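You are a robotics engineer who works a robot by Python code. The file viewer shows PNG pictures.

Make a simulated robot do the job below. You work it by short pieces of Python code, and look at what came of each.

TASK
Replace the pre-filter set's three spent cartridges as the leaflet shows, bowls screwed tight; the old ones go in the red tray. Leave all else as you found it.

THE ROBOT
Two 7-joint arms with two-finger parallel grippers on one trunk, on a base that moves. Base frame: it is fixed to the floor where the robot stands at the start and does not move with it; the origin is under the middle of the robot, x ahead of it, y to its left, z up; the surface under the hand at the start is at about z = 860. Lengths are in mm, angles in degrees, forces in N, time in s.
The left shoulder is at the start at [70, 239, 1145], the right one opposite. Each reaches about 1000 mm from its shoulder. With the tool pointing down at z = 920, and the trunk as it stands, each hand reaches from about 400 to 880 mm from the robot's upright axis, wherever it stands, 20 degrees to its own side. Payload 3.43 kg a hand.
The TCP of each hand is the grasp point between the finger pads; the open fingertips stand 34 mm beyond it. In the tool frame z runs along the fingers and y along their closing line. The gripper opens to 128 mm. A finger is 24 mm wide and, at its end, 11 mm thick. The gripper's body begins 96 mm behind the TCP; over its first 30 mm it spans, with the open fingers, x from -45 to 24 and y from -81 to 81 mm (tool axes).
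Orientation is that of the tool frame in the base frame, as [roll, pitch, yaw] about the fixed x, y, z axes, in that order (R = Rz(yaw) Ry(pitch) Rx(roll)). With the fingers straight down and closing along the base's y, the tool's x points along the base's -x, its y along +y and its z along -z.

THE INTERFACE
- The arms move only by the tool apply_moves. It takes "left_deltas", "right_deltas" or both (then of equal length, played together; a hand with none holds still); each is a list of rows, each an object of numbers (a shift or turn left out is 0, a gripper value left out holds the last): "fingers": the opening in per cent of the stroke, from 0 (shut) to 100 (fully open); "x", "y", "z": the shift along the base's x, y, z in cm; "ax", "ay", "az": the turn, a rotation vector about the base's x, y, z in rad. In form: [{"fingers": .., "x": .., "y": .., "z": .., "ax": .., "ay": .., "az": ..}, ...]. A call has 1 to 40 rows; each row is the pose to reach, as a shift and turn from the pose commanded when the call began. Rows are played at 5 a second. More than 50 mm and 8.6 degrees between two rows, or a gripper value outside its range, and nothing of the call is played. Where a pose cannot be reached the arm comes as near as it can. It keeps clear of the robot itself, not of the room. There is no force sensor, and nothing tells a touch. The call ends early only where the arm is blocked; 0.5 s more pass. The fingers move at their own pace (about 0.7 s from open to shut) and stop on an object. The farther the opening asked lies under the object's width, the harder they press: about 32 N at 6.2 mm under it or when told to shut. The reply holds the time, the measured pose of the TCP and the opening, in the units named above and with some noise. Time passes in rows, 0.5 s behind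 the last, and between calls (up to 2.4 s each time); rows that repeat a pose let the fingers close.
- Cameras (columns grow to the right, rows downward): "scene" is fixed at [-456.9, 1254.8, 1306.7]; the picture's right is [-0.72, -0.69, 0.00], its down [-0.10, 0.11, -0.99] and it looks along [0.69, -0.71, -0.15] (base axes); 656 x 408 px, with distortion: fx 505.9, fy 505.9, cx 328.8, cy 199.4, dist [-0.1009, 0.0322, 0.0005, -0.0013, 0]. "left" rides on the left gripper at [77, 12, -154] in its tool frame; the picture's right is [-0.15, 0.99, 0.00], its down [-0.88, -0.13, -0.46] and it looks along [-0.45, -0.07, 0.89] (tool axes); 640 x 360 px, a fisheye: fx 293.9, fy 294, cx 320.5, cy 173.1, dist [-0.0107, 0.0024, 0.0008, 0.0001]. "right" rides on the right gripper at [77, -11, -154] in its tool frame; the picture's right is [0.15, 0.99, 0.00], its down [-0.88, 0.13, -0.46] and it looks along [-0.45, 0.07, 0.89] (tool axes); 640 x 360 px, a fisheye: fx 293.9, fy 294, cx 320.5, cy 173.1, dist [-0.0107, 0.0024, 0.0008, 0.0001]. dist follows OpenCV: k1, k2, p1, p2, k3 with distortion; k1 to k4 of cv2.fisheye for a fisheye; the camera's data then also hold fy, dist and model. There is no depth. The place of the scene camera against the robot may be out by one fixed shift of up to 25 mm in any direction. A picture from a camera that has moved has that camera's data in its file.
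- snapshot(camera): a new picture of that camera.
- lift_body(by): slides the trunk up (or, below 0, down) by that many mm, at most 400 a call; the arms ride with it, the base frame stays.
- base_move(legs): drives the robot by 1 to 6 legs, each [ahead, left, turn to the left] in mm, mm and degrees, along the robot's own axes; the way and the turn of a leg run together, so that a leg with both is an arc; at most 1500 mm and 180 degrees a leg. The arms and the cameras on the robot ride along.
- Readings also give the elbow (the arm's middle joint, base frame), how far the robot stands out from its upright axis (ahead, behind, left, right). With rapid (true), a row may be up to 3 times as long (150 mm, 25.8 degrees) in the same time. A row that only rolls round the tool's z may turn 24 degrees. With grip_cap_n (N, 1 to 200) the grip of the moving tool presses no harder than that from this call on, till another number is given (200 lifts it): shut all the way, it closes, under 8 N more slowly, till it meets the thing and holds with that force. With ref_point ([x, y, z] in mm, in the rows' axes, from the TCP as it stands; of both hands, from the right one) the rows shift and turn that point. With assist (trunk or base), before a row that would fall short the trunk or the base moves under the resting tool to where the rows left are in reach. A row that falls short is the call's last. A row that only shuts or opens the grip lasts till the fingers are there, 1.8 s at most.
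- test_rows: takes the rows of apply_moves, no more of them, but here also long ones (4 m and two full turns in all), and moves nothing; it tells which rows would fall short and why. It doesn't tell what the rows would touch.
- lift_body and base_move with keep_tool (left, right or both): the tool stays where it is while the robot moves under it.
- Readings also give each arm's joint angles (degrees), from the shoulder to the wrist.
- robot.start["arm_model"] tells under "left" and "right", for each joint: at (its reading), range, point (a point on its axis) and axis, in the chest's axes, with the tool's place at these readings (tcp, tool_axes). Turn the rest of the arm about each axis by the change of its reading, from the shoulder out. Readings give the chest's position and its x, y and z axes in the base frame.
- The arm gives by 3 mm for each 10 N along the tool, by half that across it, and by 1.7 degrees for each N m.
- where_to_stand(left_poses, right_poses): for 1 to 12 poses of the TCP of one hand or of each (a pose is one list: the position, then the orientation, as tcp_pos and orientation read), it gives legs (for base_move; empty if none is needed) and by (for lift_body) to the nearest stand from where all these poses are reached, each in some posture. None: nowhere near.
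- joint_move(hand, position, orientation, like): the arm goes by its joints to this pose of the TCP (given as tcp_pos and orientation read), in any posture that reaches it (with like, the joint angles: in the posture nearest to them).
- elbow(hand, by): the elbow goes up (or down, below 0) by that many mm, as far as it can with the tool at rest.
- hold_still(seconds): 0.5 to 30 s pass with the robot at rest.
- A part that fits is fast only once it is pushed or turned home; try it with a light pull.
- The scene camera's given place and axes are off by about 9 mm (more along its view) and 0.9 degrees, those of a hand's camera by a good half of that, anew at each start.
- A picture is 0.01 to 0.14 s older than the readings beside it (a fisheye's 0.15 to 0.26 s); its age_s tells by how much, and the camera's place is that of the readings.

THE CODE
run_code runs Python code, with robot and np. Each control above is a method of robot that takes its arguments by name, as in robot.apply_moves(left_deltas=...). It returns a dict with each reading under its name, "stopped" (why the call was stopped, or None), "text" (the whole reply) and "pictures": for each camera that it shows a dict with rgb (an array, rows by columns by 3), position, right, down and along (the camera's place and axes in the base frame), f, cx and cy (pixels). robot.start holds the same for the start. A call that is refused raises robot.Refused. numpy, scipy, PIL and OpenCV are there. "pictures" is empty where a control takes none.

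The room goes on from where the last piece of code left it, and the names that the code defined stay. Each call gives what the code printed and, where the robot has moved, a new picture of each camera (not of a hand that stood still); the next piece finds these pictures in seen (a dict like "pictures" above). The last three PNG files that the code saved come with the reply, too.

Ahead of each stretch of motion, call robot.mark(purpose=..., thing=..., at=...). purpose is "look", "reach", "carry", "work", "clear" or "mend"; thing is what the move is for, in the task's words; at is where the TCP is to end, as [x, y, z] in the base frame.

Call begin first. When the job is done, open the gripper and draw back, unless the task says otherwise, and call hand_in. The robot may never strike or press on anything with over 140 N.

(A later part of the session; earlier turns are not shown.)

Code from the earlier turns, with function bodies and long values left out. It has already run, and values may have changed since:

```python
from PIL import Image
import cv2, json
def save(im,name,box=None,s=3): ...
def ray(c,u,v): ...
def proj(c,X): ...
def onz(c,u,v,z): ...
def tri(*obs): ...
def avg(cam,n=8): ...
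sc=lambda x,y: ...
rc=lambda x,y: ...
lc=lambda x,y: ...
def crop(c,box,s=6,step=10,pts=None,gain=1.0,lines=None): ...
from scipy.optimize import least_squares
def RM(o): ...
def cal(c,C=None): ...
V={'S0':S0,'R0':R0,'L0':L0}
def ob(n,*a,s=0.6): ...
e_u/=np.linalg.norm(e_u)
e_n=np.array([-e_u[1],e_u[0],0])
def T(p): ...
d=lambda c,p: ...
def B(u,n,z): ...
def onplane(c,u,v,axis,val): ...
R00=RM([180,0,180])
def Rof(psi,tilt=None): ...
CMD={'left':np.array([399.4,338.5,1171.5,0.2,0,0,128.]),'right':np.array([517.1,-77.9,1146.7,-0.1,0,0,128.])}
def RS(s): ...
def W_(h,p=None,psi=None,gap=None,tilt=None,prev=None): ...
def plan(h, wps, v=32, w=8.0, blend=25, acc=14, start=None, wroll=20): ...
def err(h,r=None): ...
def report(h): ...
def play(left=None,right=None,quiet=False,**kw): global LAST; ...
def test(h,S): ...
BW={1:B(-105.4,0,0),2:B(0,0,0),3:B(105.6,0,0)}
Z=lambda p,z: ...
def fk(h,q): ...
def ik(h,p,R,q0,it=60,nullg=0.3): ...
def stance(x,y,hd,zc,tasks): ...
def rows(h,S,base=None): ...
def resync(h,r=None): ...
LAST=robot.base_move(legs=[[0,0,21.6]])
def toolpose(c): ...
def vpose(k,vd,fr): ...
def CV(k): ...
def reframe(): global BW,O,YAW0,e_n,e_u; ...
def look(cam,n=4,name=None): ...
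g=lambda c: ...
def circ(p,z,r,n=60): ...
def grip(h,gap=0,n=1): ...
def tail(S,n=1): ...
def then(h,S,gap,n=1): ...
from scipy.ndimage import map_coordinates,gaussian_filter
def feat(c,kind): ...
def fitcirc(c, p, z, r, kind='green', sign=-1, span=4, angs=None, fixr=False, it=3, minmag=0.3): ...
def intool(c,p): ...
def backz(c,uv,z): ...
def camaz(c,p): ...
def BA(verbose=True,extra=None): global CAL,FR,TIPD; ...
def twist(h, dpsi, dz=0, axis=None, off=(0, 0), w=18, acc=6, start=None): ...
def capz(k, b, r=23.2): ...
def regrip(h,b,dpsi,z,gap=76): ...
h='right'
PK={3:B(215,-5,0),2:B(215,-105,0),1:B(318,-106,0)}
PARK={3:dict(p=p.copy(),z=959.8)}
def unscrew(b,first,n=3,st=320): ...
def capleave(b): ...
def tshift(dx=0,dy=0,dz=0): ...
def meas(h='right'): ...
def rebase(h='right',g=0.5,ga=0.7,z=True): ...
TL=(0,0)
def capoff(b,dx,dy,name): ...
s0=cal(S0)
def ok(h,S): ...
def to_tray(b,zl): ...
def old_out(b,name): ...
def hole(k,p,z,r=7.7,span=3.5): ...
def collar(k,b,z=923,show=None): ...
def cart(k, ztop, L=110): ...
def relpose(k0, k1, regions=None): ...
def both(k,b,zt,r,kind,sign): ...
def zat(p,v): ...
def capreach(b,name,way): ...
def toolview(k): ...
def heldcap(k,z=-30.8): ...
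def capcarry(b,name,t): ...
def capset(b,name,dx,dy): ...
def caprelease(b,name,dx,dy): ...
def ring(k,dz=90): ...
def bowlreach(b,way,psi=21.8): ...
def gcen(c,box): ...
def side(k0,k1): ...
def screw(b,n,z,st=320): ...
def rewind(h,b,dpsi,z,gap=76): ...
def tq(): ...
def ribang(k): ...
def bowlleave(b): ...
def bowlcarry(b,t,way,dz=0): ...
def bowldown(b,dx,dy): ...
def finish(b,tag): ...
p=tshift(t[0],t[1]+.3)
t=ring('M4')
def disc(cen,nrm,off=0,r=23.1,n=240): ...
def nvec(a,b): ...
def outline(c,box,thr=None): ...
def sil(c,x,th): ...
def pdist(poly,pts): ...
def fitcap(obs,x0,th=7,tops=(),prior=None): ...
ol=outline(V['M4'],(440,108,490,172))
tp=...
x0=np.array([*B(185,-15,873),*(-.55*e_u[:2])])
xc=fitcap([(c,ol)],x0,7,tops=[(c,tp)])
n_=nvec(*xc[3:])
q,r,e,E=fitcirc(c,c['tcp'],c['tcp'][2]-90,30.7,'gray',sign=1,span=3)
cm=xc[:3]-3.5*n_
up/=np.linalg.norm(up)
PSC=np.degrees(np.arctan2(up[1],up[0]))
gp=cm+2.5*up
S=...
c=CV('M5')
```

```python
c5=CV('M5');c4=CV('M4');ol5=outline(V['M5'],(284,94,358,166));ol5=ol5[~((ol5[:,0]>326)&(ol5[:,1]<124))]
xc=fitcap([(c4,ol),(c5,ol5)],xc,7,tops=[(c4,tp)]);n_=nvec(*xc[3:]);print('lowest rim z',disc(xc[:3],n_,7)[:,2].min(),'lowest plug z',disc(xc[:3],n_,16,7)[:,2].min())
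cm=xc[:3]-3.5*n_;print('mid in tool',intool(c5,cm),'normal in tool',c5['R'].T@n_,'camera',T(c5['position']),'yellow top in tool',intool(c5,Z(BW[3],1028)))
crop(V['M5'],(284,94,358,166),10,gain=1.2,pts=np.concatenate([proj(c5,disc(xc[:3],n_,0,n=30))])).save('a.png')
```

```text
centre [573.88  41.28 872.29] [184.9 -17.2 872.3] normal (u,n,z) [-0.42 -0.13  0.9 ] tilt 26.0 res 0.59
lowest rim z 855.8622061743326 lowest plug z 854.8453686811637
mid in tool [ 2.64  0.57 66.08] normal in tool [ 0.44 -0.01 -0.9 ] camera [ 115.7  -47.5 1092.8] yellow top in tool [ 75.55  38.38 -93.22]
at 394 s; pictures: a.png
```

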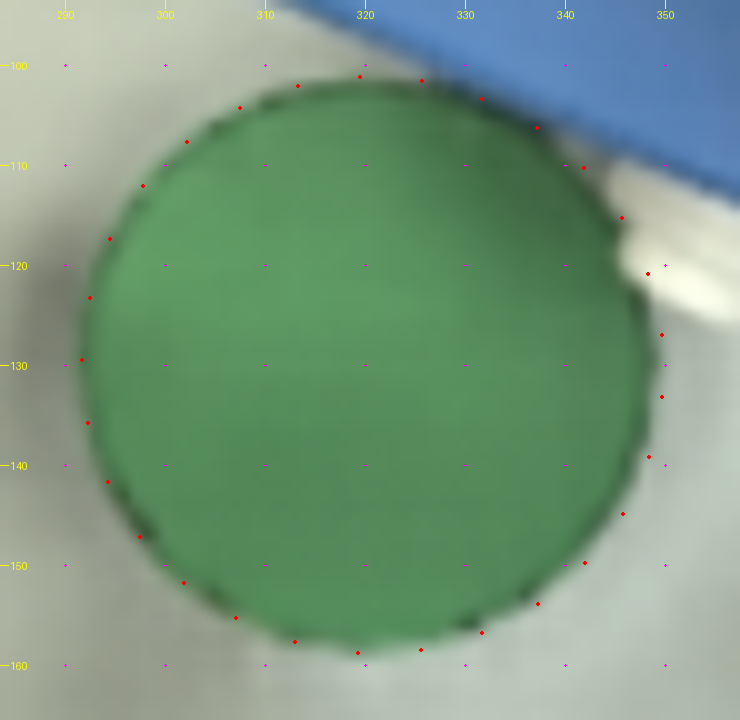

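```python
rebase(g=0,ga=0.8)
p=tshift(0.5,0.6)
play(right=tail(plan(h,[dict(p=Z(p,901.2),tilt=TL,gap=60)],v=12,acc=6)));look('right',5,'M6');c=CV('M6');print(intool(c,cm))
play(right=np.array([W_(h,gap=0)]));look('right',5,'M7');assert 42<LAST['right_finger_gap']<48
play(right=tail(plan(h,[dict(p=Z(p+8*e_u,935),v=14),dict(p=Z(p+12*e_u,1000))],v=26,acc=8)));look('right',8,'M8');S7=look('scene',12)
W=Image.new('RGB',(1500,600))
for i,k in enumerate(('M6','M7','M8')): W.paste(crop(V[k],(270,90,370,210),5,gain=1.2),(i*500,0))
W.save('a.png');crop(S7,(325,205,375,255),16,gain=1.3).save('b.png')
```

```text
rebase [-1.1   0.8   0.24] [-0.35  0.2   0.17]
right t 395.0 pos [576.7, 38.8, 902.4] T [188.2 -15.5 902.4] psi -52.1 err [-0.8  0.8  1.2] [-0.    0.    0.21] gap 60.3 j [96.0, 39.9, -99.1, 113.5, -88.1, 83.3, -33.2] elb [572.7, -296.9, 1179.9] stop None
right campose-cmd [-1.8  1.6 -0.5] [-0.04  0.02  0.17]
[ 1.53 -0.56 32.41]
right t 395.9 pos [576.7, 38.8, 902.4] T [188.2 -15.5 902.4] psi -52.1 err [-0.8  0.8  1.2] [-0.06  0.08  0.21] gap 44.8 j [96.0, 39.9, -99.1, 113.3, -88.0, 83.4, -33.2] elb [572.2, -298.5, 1177.1] stop None
right campose-cmd [-1.8  2.4 -0.9] [-0.17  0.02  0.13]
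right t 398.0 pos [582.1, 28.8, 1001.7] T [ 199.5  -14.2 1001.7] psi -52.1 err [0.1 1.9 1.7] [-0.06  0.08  0.21] gap 44.8 j [104.2, 41.2, -94.6, 112.0, -78.5, 90.6, -35.8] elb [558.1, -309.2, 1230.7] stop None
right campose-cmd [-1.9  2.5  0.6] [-0.05  0.06  0.08]
at 398 s; pictures: scene, right, a.png, b.png
```

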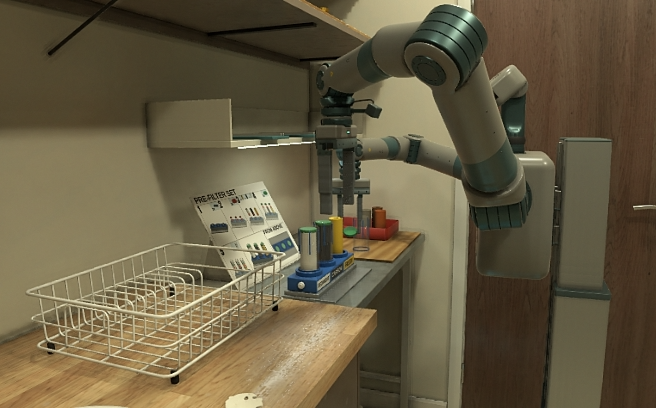

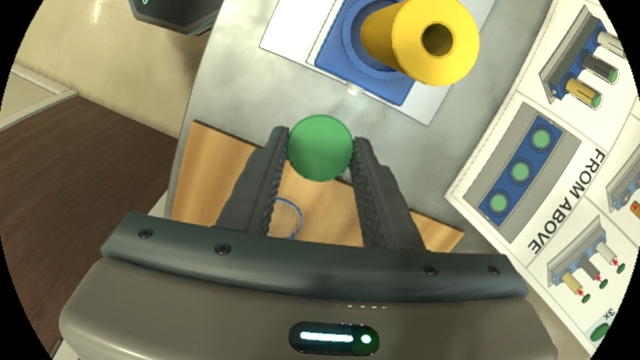

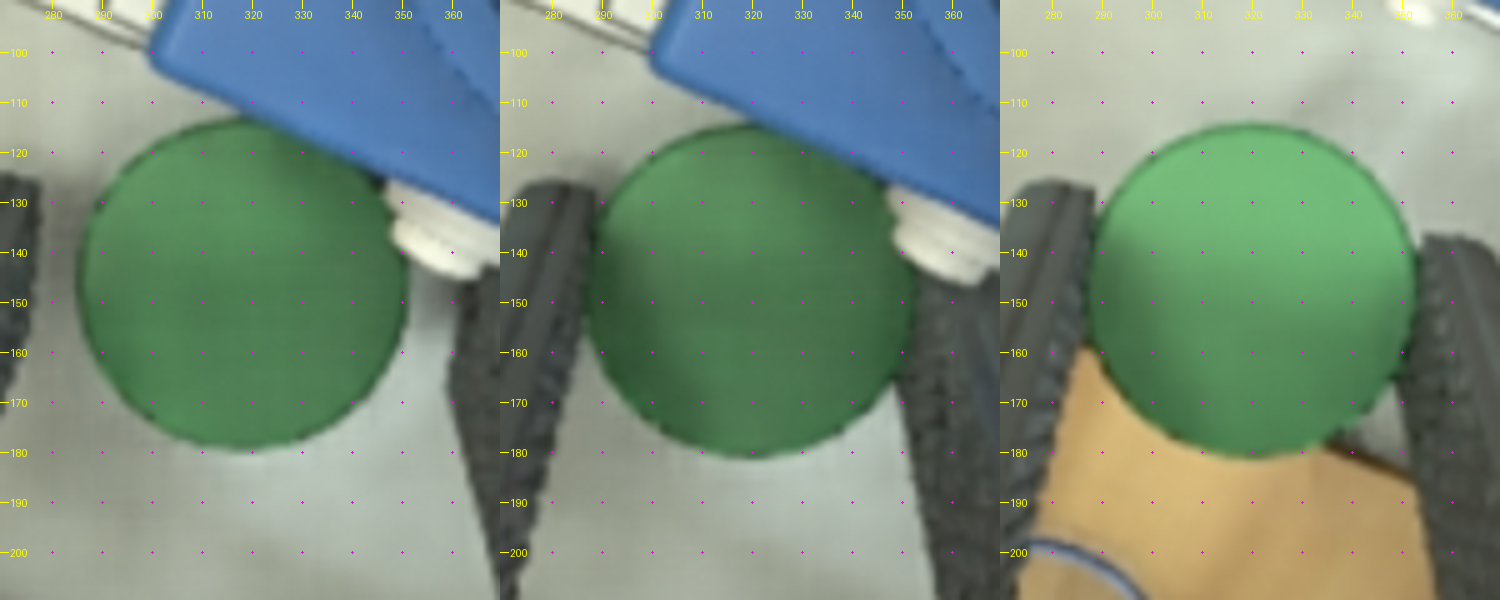

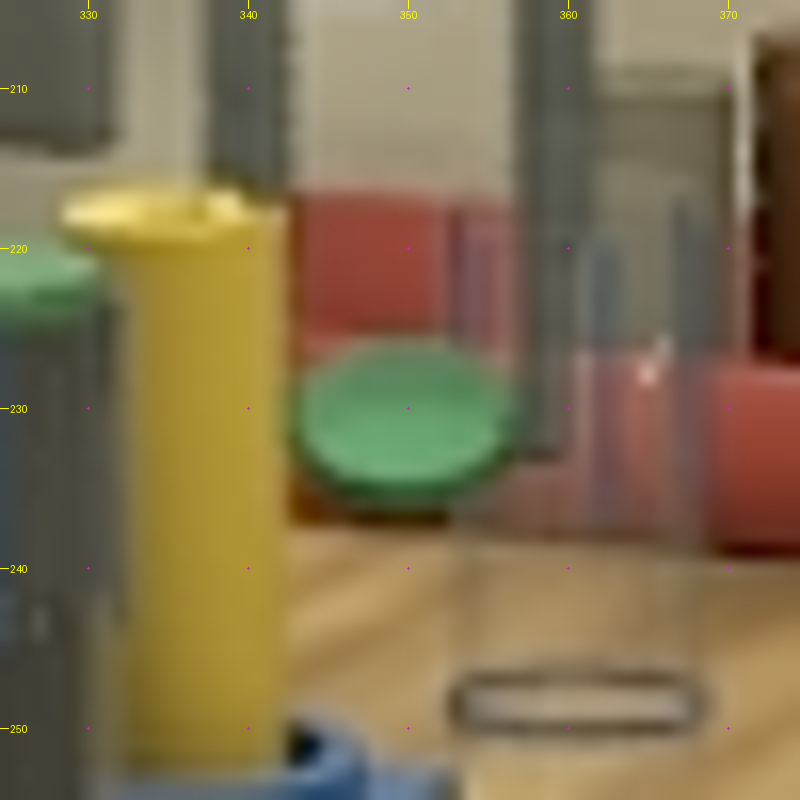

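```python
c8=CV('M8');ol8=outline(V['M8'],(282,106,358,188));ol8=ol8[np.abs(ol8[:,1]-148)>14]
xs=c8['tcp']+c8['R']@[-1,0,29.3]
s7=cal(S7);ols=np.array([(350,225.5),(346,226.5),(354,226.5),(343.2,230),(356.8,230.5),(345,234.6),(349.7,236.4),(354,235.2)])
d0=proj(s7,xs-3.5*n_)-[350,231];print(d0)
xh=fitcap([(c8,ol8),(s7,ols+[d0[0],0])],np.array([*xs,*xc[3:]]),7);nh=nvec(*xh[3:]);print('top in tool',intool(c8,xh[:3]),'normal',c8['R'].T@nh)
# cap in the tool frame: its centre on the camera's ray, depth from the grasp
o,d=ray(toolview('M8'),*cv2.fitEllipse(ol8.astype(np.float32))[0]);zt=29.8;ctop=R00.T@(o+d*(-zt-o[2])/d[2]);print('ctop',ctop)
TH=27.5;NT=np.array([np.sin(np.radians(TH)),0,-np.cos(np.radians(TH))])
ax=np.cross(Rof(CMD[h][3])@NT,[0,0,1.]);TLc=ax/np.linalg.norm(ax)*TH;Rl_=Rof(CMD[h][3],TLc);print(TLc,Rl_@NT)
upd=-Rof(CMD[h][3])[:,0]
def tcp_for(captop): return np.asarray(captop)-Rl_@ctop
hov=tcp_for(Z(BW[3]+54*upd,1057))
robot.mark(purpose='mend',thing='fallen green cap',at=tcp_for(Z(BW[3],1035.5)).tolist())
S=plan(h,[dict(p=Z(CMD[h],1060),tilt=TLc*.5),dict(p=hov,tilt=TLc)],v=24,w=6,blend=20,acc=9);print(T(hov))
assert ok(h,S);play(right=tail(S,2));look('right',8,'M9');c9=CV('M9');S7=look('scene',12)
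q,r,e,E=fitcirc(c9,BW[3],1027.8,7.7,'gray',sign=1,span=4);print('hole',T(q),r,e,'cap top',T(c9['tcp']+c9['R']@ctop))
crop(V['M9'],(240,20,400,200),6,pts=proj(c9,E)).save('a.png');crop(S7,(320,185,370,235),16,gain=1.3).save('b.png')
```

```text
[-0.33 -0.12]
centre [579.43  31.64 971.88] [195.9 -15.6 971.9] normal (u,n,z) [-0.45 -0.12  0.88] tilt 28.1 res 0.23
top in tool [ 3.02  0.3  29.27] normal [ 0.47  0.01 -0.88]
ctop [ 2.49  0.21 29.8 ]
[21.7  16.89 -0.  ] [ 0. -0.  1.]
[ 172.4   19.2 1082.3]
right t 400.0 pos [603.5, 66.4, 1084.0] T [ 172.5   19.6 1084. ] psi -52.1 err [ 0.5 -0.   1.7] [-0.16 -0.12  0.41] gap 44.8 j [101.6, 43.9, -84.3, 96.5, -58.7, 85.3, -50.8] elb [558.7, -330.6, 1215.3] stop None
right campose-cmd [-2.5  2.8 -0.1] [-0.09 -0.08  0.49]
hole [ 101.9   -1.1 1027.8] 7.767012540667541 0.11105430833803531 cap top [ 155.4   14.4 1057.7]
at 400 s; pictures: scene, right, a.png, b.png
```

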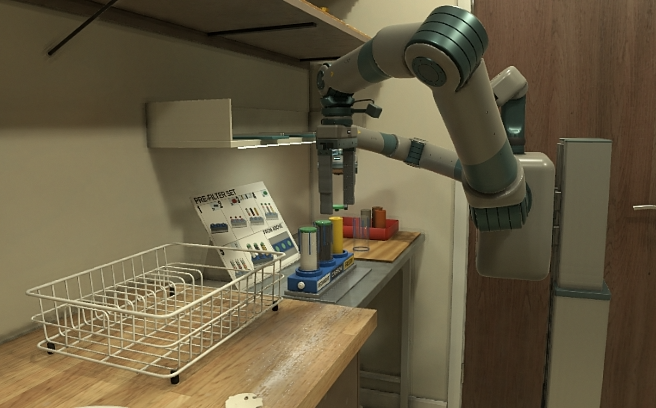

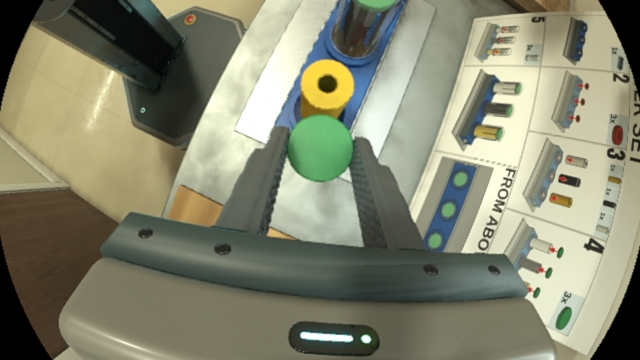

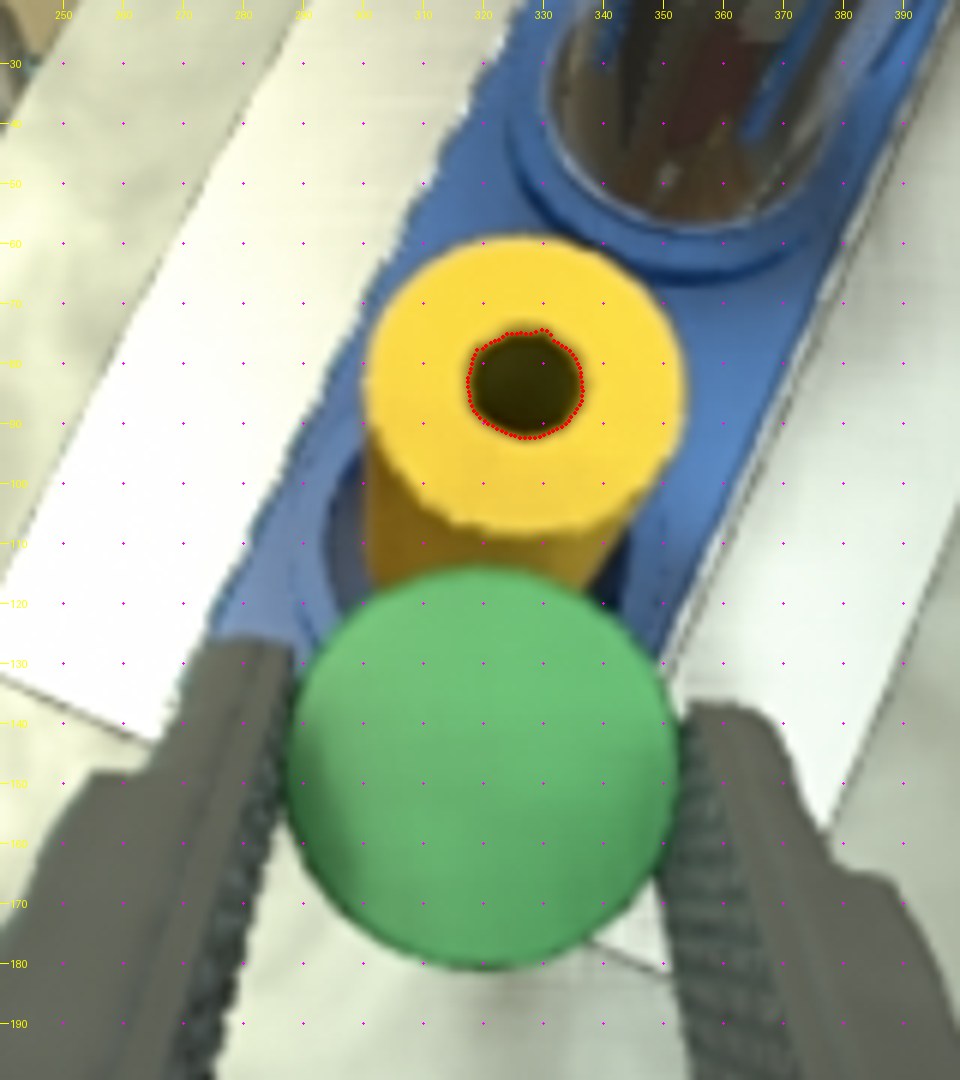

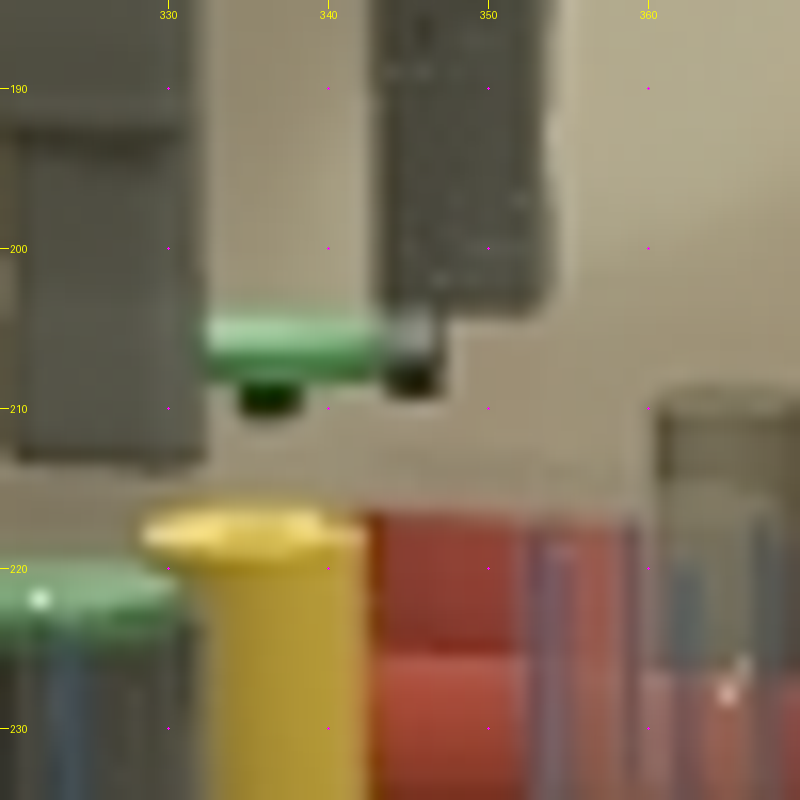

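```python
import inspect
print(CMD[h], T(np.array(CMD[h][:3])))
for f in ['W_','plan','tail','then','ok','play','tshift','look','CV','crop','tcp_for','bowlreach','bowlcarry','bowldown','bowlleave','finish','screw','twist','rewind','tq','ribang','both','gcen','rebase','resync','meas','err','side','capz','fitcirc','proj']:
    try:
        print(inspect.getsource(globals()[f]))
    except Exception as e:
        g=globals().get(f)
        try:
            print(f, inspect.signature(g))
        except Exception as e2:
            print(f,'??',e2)
```

```text
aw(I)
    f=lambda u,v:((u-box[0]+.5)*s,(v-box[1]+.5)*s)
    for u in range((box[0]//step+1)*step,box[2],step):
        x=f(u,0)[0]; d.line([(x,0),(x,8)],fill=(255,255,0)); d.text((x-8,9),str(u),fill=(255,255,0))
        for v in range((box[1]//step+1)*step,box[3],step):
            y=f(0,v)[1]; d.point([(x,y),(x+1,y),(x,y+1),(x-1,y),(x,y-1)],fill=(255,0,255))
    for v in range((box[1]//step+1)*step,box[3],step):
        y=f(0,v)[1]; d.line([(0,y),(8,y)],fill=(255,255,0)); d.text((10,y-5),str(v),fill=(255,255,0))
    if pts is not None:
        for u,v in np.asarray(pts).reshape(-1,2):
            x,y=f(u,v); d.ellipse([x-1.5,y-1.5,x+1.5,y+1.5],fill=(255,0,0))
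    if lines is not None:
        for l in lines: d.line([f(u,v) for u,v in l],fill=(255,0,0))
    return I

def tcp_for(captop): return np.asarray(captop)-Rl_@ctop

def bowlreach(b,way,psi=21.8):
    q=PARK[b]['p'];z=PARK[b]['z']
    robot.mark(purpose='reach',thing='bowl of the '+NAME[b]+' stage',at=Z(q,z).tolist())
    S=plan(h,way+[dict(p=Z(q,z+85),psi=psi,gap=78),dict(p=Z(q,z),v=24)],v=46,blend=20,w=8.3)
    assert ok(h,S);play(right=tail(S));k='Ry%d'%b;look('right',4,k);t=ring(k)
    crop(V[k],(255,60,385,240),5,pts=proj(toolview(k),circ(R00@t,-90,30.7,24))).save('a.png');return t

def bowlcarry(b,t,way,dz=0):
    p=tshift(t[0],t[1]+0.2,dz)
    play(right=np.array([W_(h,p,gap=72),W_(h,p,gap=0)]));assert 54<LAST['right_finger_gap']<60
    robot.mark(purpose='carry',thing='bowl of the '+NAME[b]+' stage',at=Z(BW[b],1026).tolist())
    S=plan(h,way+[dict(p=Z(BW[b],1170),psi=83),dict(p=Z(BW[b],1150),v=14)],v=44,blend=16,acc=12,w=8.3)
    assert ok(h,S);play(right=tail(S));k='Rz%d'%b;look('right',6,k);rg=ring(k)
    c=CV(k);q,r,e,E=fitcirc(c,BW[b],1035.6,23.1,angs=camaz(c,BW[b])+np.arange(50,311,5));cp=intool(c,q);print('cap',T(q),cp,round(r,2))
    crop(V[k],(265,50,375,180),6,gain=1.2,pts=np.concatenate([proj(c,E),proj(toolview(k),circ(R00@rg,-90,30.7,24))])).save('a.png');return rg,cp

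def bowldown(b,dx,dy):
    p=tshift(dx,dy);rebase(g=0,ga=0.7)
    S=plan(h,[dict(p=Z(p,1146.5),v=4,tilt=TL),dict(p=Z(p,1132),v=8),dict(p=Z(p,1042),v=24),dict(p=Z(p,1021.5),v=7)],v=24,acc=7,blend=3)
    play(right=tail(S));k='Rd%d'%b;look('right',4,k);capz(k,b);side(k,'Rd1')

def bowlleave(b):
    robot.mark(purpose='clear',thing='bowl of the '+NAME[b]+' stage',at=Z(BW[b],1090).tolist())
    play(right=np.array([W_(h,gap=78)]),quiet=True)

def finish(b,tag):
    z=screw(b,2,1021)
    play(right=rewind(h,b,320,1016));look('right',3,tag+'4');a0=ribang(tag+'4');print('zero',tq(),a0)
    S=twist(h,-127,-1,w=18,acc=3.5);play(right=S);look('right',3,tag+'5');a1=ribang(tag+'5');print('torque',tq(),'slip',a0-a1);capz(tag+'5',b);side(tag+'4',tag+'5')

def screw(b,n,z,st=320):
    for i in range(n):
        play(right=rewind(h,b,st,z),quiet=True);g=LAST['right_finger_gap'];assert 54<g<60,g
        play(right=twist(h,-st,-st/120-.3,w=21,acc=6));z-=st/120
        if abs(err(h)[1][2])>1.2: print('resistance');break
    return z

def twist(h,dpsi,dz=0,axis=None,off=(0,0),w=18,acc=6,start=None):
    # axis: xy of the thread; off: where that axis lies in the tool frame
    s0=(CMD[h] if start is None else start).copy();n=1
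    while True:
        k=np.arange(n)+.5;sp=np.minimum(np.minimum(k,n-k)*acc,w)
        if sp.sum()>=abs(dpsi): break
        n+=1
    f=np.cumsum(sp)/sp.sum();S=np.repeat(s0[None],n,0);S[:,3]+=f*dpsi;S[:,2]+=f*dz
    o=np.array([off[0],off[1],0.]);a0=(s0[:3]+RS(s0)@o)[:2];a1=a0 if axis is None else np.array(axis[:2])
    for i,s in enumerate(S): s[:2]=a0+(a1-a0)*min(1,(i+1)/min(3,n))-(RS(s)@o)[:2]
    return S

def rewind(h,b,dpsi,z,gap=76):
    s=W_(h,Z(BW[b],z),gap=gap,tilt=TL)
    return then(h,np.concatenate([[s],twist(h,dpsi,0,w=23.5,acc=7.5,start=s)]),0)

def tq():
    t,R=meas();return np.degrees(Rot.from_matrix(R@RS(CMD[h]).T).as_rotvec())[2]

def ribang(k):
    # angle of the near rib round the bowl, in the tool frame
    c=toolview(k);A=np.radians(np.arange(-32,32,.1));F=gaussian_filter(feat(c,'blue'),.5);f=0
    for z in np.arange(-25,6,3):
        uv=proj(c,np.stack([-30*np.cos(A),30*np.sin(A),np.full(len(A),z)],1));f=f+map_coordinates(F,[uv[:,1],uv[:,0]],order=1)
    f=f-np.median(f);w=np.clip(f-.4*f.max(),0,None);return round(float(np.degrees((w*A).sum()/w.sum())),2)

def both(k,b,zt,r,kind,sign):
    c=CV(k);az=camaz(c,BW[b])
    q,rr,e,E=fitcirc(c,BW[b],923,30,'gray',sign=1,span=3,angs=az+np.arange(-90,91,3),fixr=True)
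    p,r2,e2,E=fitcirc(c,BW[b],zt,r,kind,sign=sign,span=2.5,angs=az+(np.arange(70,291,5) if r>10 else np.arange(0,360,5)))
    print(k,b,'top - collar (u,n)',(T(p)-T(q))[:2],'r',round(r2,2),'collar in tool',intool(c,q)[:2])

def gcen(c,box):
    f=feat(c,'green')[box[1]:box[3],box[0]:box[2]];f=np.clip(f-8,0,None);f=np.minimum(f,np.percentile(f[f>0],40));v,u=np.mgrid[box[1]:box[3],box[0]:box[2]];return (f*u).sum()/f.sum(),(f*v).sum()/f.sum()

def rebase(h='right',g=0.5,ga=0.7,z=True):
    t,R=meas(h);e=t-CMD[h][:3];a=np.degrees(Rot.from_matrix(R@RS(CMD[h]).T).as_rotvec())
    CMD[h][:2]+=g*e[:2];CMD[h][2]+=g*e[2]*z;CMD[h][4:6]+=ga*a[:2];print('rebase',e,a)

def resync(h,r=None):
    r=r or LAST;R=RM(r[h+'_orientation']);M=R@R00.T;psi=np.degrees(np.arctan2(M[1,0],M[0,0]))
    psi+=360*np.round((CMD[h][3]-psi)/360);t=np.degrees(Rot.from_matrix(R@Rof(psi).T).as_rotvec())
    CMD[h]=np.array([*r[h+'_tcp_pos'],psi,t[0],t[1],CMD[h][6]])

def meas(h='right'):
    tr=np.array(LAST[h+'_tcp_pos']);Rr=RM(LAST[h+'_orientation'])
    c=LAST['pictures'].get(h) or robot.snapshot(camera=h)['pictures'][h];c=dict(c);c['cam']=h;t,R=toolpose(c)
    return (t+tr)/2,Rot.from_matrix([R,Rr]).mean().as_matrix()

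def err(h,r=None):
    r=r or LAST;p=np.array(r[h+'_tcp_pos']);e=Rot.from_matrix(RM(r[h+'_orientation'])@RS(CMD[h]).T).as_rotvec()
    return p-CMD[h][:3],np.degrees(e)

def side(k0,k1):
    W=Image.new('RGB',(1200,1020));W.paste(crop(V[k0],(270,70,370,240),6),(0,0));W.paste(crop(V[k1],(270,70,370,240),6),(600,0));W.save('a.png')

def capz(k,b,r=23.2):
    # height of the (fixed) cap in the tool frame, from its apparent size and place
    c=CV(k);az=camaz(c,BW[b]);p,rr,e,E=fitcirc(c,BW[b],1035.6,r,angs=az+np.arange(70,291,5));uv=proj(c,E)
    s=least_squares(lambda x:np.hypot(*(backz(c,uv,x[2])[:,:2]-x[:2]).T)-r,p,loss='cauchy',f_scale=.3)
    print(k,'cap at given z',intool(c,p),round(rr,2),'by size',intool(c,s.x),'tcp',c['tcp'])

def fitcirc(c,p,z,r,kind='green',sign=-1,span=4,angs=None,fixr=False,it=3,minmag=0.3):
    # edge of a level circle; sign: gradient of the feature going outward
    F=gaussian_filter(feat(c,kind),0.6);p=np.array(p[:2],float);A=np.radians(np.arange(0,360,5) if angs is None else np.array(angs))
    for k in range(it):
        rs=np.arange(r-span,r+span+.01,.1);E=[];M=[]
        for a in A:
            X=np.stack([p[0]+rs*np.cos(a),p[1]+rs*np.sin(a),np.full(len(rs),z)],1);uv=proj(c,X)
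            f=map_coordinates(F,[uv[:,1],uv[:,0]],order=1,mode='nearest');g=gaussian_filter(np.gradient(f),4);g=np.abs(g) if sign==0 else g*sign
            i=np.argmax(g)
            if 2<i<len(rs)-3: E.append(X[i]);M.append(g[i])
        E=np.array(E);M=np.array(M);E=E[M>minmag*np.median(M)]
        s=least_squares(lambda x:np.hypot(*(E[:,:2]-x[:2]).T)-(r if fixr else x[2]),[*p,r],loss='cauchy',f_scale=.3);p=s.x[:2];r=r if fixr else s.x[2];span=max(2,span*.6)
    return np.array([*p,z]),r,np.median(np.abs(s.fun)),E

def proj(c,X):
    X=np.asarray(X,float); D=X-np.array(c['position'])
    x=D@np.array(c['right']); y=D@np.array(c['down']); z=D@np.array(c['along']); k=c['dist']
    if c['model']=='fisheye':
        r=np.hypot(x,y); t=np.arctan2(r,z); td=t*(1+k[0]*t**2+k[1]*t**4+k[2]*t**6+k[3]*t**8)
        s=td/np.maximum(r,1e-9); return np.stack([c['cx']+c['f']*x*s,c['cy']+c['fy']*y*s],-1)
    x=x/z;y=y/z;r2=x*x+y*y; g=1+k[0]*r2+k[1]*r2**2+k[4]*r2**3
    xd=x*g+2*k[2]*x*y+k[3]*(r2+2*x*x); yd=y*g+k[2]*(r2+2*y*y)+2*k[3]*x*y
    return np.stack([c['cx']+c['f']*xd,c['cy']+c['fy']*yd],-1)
at 400 s; pictures: none, as the robot has not moved
```

```python
print(CMD[h], T(np.array(CMD[h][:3])))
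look('right',4,'N0');look('scene',4,'NS0')
crop(V['N0'],(200,40,460,260),4).save('a.png')
crop(V['NS0'],(290,185,390,275),10).save('b.png')
```

```text
[ 603.04   66.41 1082.28  -52.11   21.7    16.89    0.  ] [ 172.4   19.2 1082.3]
right campose-cmd [-2.5  2.8 -0.1] [-0.09 -0.08  0.49]
at 400 s; pictures: a.png, b.png
```

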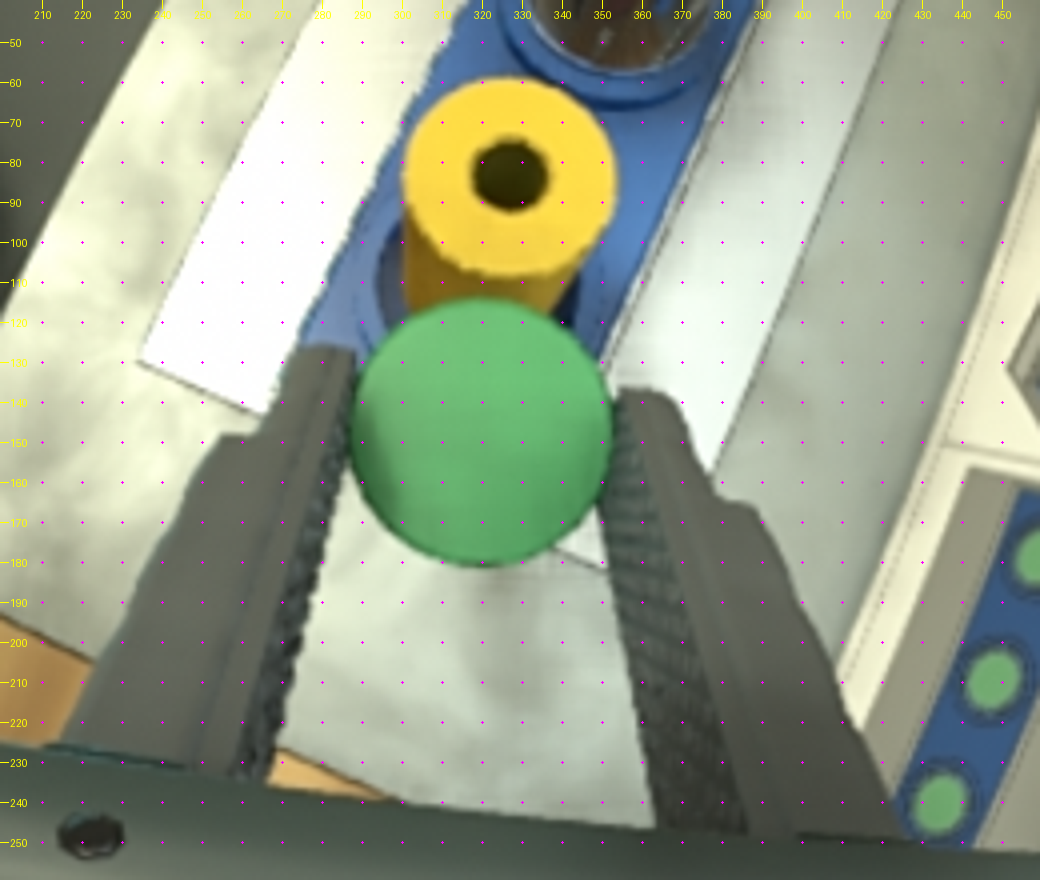

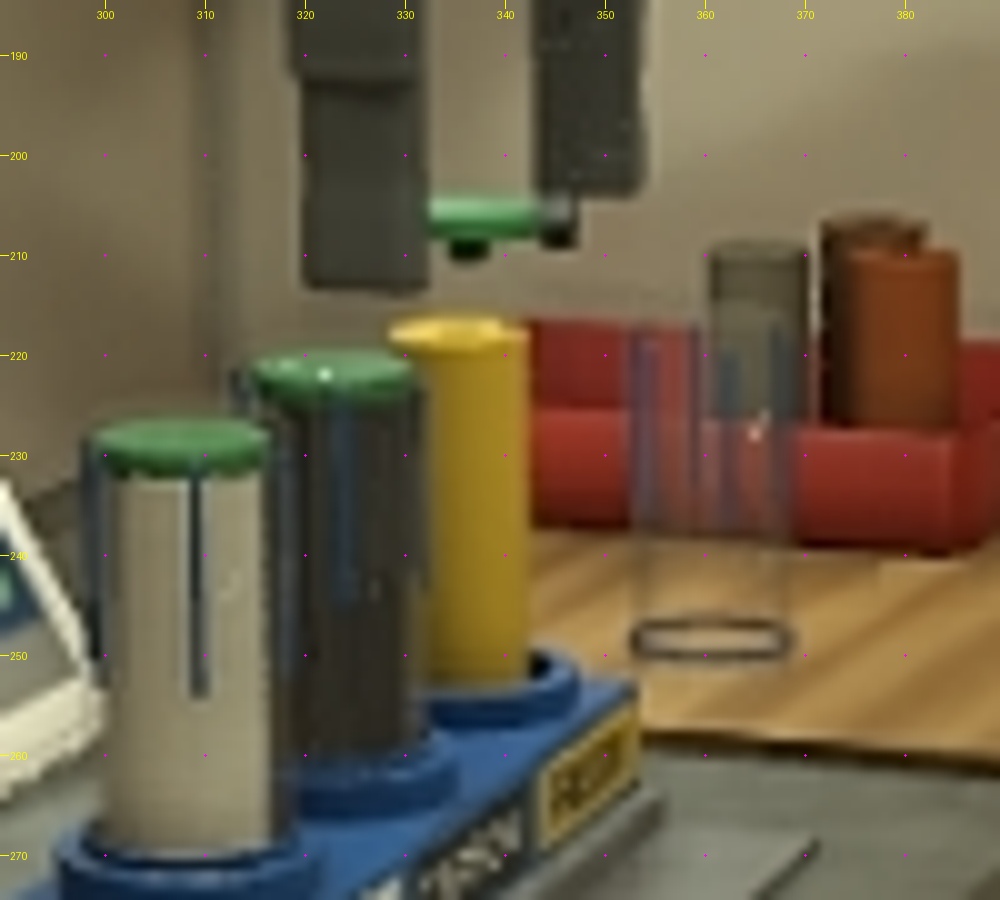

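```python
for k in ['M9','N0']:
    c=CV(k) if k in V else None
    captop=c['tcp']+c['R']@ctop
    p,r,e,E=fitcirc(c,captop,captop[2],23.2,'green',sign=-1,span=3,angs=np.arange(0,360,5))
    print(k,'tcp',T(c['tcp']),'captop by ctop',T(captop),'fit',T(p),r,e)
    q,r2,e2,E2=fitcirc(c,BW[3],1027.8,7.5,'gray',sign=1,span=4)
    print('bore',T(q),r2,e2, 'rel',T(q)-T(p))
crop(V['N0'],(270,40,380,200),6,pts=np.concatenate([proj(c,E),proj(c,E2)])).save('a.png')
```

```text
M9 tcp [ 170.7   18.8 1083.1] captop by ctop [ 155.4   14.4 1057.7] fit [ 155.2   14.3 1057.7] 23.424140144603797 0.11485712252258651
bore [ 101.9   -1.1 1027.8] 7.768970352091157 0.10426965000884447 rel [-53.3 -15.4 -29.9]
N0 tcp [ 170.7   18.8 1083.1] captop by ctop [ 155.4   14.4 1057.7] fit [ 155.2   14.3 1057.7] 23.418901699684632 0.1094603147199571
bore [ 101.9   -1.1 1027.8] 7.766524720347654 0.10258054690335605 rel [-53.3 -15.4 -29.9]
at 400 s; pictures: a.png
```

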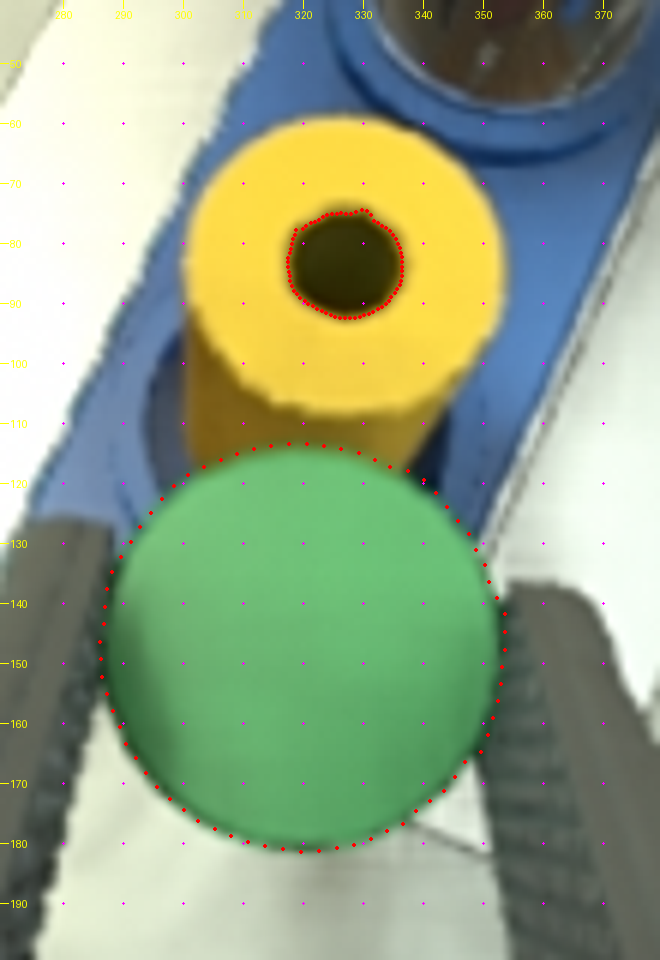

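```python
p0=CMD[h][:3].copy(); d=B(-53.3,-15.4,0)-B(0,0,0)
pov=p0+d
robot.mark(purpose='mend',thing='fallen green cap of the yellow cartridge',at=(pov+[0,0,-22]).tolist())
S=plan(h,[dict(p=pov+[0,0,-1],v=18),dict(p=pov+[0,0,-10],v=5)],v=18,acc=6,blend=4)
assert ok(h,S);play(right=tail(S))
look('right',5,'N1');look('scene',6,'NS1')
c=CV('N1');captop=c['tcp']+c['R']@ctop
p,r,e,E=fitcirc(c,captop,captop[2],23.2,'green',sign=-1,span=3,angs=np.arange(0,360,5))
print('tcp',T(c['tcp']),'cap',T(p),r,e)
crop(V['N1'],(250,70,390,230),6).save('a.png')
crop(V['NS1'],(310,195,360,245),18).save('b.png')
```

```text
right t 401.8 pos [570.6, 111.3, 1073.1] T [ 118.6    5.7 1073.1] psi -52.1 err [1.6 1.1 0.8] [0.1  0.19 0.16] gap 44.8 j [100.7, 40.0, -84.1, 100.2, -60.2, 81.0, -44.3] elb [566.2, -299.4, 1212.7] stop None
right campose-cmd [-1.1  2.4  1. ] [0.2  0.29 0.24]
tcp [ 117.5    4.7 1073.2] cap [ 102.1    0.2 1048. ] 23.39859352121016 0.10013539947128614
at 402 s; pictures: scene, right, a.png, b.png
```

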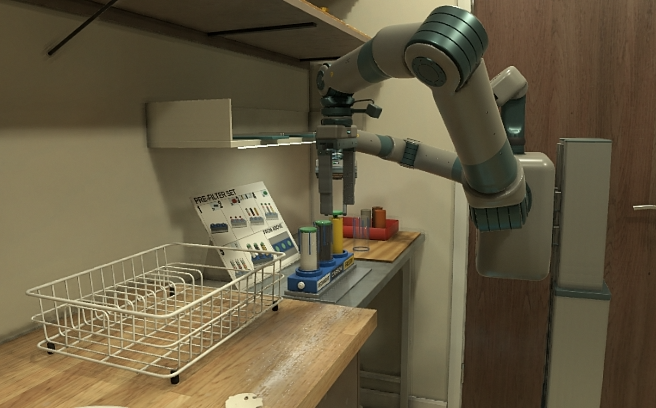

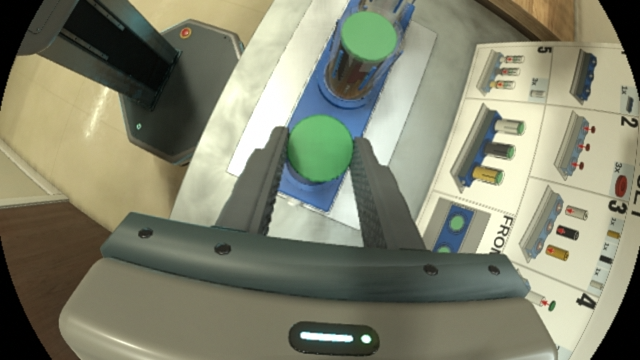

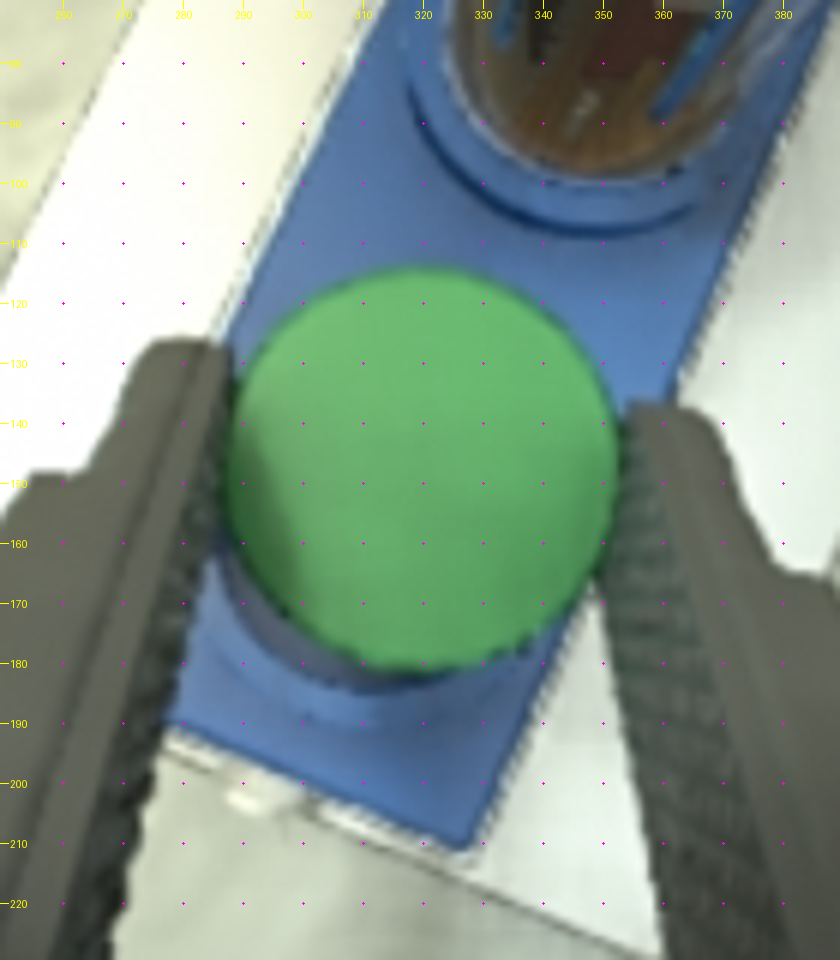

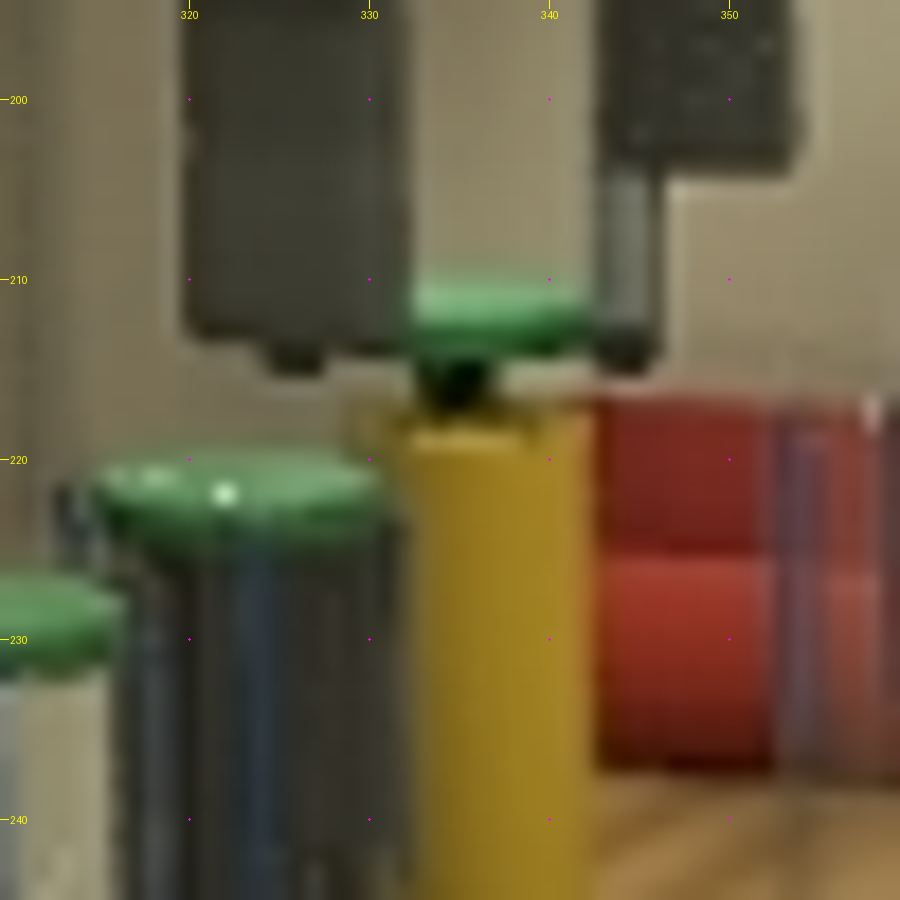

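```python
a=V['NS1']['rgb'];g=a.mean(2)
np.set_printoptions(linewidth=200)
print(np.arange(326,346));print(g[212:221,326:346].round(0).astype(int))
a0=V['NS0']['rgb'];y=feat(V['NS0'],'yellow');print(y[216:222,326:346].round(0).astype(int))
for k in ['N0','N1']:
    c=CV(k)
    q,r,e,E=fitcirc(c,BW[2],1035.6,23.2,angs=np.arange(0,360,5));print(k,'cap2',T(q),r,e,len(E), proj(c,q))
    # block edges
    F=gaussian_filter(feat(c,'blue'),.6)
    for sgn in (-1,1):
        out=[]
        for u in np.arange(20,70,5.):
            ns=sgn*np.arange(30,60,.1);X=np.array([B(u,n,910) for n in ns]);uv=proj(c,X);f=map_coordinates(F,[uv[:,1],uv[:,0]],order=1);gr=gaussian_filter(np.gradient(f),6);out.append(ns[np.argmin(gr)])
        print(sgn,np.round(out,1),np.median(out))
```

```text
[326 327 328 329 330 331 332 333 334 335 336 337 338 339 340 341 342 343 344 345]
[[ 54  54  54  56  62  63  71 119 126 121 123 116 113 103  86  81  77  87  94  98]
 [ 51  50  48  50  57  58  58  62  64  64  68  65  64  55  48  45  45  50  49  51]
 [ 35  36  60  49  35  40  50  54  61  65  65  61  57  43  32  64  67  30  32  30]
 [ 33  34 103 114 116 110  99  31  35  10   9  65 127 142 140 144 129  66  38  38]
 [109 109 108 106 106 107 110  38  13   6  14  70 129 130 132 128 120 111 128 131]
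 [101 102 101  90  89  86  86  47  18  12  25  43  70  86  94  82  70  48  67  74]
 [101 102  98  86  92  76  60  68  50  70  64  58  72  70  97 104 107  49  58  61]
 [ 98 100  95  79  86  80  83 120 117 129 128 124 115  89 106 114 102  48  58  61]
 [120 118 114  86  76  75  83  86  90  95 101 107 109 107 109 111  92  48  59  61]]
[[ 26  27  33  43  52  58  59  58  56  56  56  56  55  52  49  43  42  37  33  32]
 [ 27  31  43  49  56  57  59  59  63  63  65  64  58  56  69  67  75  96  60  53]
 [ 27  32  46  40  48  57  61  68  79  80  81  79  72  67  68  63  59 107  71  64]
 [ 28  31  44  60  71  76  87  83  88  87  87  85  93  97  99  84  77 114  71  64]
 [ 21  22  27  44  65  85  96 106 112 110 108 105 104 101  99  86  82 111  71  64]
 [ 19  19  19  21  28  53  72  87  95  98  98  97  96  95  92  83  81 109  75  66]]
N0 cap2 [   1.1    0.3 1035.6] 21.225189546370203 0.28960581973652566 34 [373.71  -8.76]
-1 [-43.4 -43.1 -42.4 -43.1 -43.6 -42.9 -42.6 -43.8 -44.1 -43.7] -43.250000000000185
1 [41.6 41.5 41.3 41.3 41.5 41.3 41.4 41.6 41.5 41.2] 41.45000000000016
N1 cap2 [  -0.6   -0.6 1035.6] 23.714243373054078 0.20791863902604923 66 [369.18  34.8 ]
-1 [-41.6 -41.9 -42.1 -41.8 -41.8 -42.1 -42.1 -42.1 -42.3 -42.4] -42.10000000000017
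1 [41.6 42.  41.8 42.  42.  41.9 42.  42.4 36.3 37.9] 41.95000000000017
at 402 s; pictures: none, as the robot has not moved
```

```python
cs=CV('NS1')
print('pred plug N0',proj(cs,B(155.2,14.3,1046)),'pred plug N1',proj(cs,B(102.1,.2,1036)),'bore',proj(cs,B(101.9,-1.1,1027.8)),'nom',proj(cs,B(105,0,1027.8)), proj(cs,B(105,0,950)))
g0=V['NS0']['rgb'].mean(2)
print(np.arange(326,346));print(g0[206:222,326:346].round(0).astype(int))
r0=V['NS0']['rgb'][...,1];print(r0[216:221,326:346].round(0).astype(int))
crop(V['NS0'],(320,200,352,228),30).save('a.png')
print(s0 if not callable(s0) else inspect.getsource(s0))
```

```text
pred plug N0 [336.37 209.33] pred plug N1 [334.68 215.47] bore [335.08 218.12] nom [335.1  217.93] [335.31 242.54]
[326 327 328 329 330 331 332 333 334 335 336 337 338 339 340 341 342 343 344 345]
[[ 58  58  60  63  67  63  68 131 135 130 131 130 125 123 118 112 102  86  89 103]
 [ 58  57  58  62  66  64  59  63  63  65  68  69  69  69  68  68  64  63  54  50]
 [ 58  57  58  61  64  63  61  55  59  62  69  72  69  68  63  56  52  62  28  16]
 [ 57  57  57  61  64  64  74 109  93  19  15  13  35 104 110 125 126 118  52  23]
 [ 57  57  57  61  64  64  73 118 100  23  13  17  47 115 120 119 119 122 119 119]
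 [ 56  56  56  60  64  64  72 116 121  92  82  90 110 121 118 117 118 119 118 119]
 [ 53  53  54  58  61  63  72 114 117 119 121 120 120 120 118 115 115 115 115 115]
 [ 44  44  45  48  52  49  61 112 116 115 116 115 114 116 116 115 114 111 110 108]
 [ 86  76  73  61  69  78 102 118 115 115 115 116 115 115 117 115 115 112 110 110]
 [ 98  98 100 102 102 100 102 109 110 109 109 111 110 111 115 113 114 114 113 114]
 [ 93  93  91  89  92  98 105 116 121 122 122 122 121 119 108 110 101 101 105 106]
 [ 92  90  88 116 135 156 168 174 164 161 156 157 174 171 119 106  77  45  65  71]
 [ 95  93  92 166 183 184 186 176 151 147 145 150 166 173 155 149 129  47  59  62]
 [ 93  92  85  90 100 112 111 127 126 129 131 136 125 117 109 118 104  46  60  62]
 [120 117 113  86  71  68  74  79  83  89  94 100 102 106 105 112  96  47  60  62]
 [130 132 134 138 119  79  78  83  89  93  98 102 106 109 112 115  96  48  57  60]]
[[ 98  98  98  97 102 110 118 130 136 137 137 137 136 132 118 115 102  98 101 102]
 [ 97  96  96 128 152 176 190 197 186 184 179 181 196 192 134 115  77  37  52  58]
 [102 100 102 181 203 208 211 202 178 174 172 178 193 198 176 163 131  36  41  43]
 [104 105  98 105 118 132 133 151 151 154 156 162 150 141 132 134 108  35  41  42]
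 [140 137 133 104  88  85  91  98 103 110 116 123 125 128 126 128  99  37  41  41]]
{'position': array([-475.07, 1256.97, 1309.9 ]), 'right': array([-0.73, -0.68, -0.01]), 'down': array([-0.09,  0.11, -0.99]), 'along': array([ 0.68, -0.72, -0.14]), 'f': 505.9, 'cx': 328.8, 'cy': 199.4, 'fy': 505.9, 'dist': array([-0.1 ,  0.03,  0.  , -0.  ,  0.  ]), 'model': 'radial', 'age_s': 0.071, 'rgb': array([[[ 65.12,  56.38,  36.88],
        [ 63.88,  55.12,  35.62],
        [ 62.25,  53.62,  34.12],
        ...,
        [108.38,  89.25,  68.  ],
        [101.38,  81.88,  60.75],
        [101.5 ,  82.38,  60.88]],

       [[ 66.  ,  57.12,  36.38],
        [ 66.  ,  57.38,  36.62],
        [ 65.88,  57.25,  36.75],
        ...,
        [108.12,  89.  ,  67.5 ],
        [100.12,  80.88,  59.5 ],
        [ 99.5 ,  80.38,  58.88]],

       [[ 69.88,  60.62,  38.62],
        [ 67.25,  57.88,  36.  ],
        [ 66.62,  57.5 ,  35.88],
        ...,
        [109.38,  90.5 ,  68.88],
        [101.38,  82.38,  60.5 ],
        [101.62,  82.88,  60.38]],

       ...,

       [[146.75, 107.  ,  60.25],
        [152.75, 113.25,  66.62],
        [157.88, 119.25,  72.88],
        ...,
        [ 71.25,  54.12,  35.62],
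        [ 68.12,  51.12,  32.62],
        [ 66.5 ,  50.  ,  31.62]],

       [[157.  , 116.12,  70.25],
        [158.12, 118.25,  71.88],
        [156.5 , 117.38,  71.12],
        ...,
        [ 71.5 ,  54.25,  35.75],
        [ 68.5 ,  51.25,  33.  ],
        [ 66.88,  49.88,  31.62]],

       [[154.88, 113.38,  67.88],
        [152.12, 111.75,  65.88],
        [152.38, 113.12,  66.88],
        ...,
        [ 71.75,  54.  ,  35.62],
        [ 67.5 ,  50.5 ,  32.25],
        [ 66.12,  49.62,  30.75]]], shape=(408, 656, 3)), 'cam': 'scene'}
at 402 s; pictures: a.png
```

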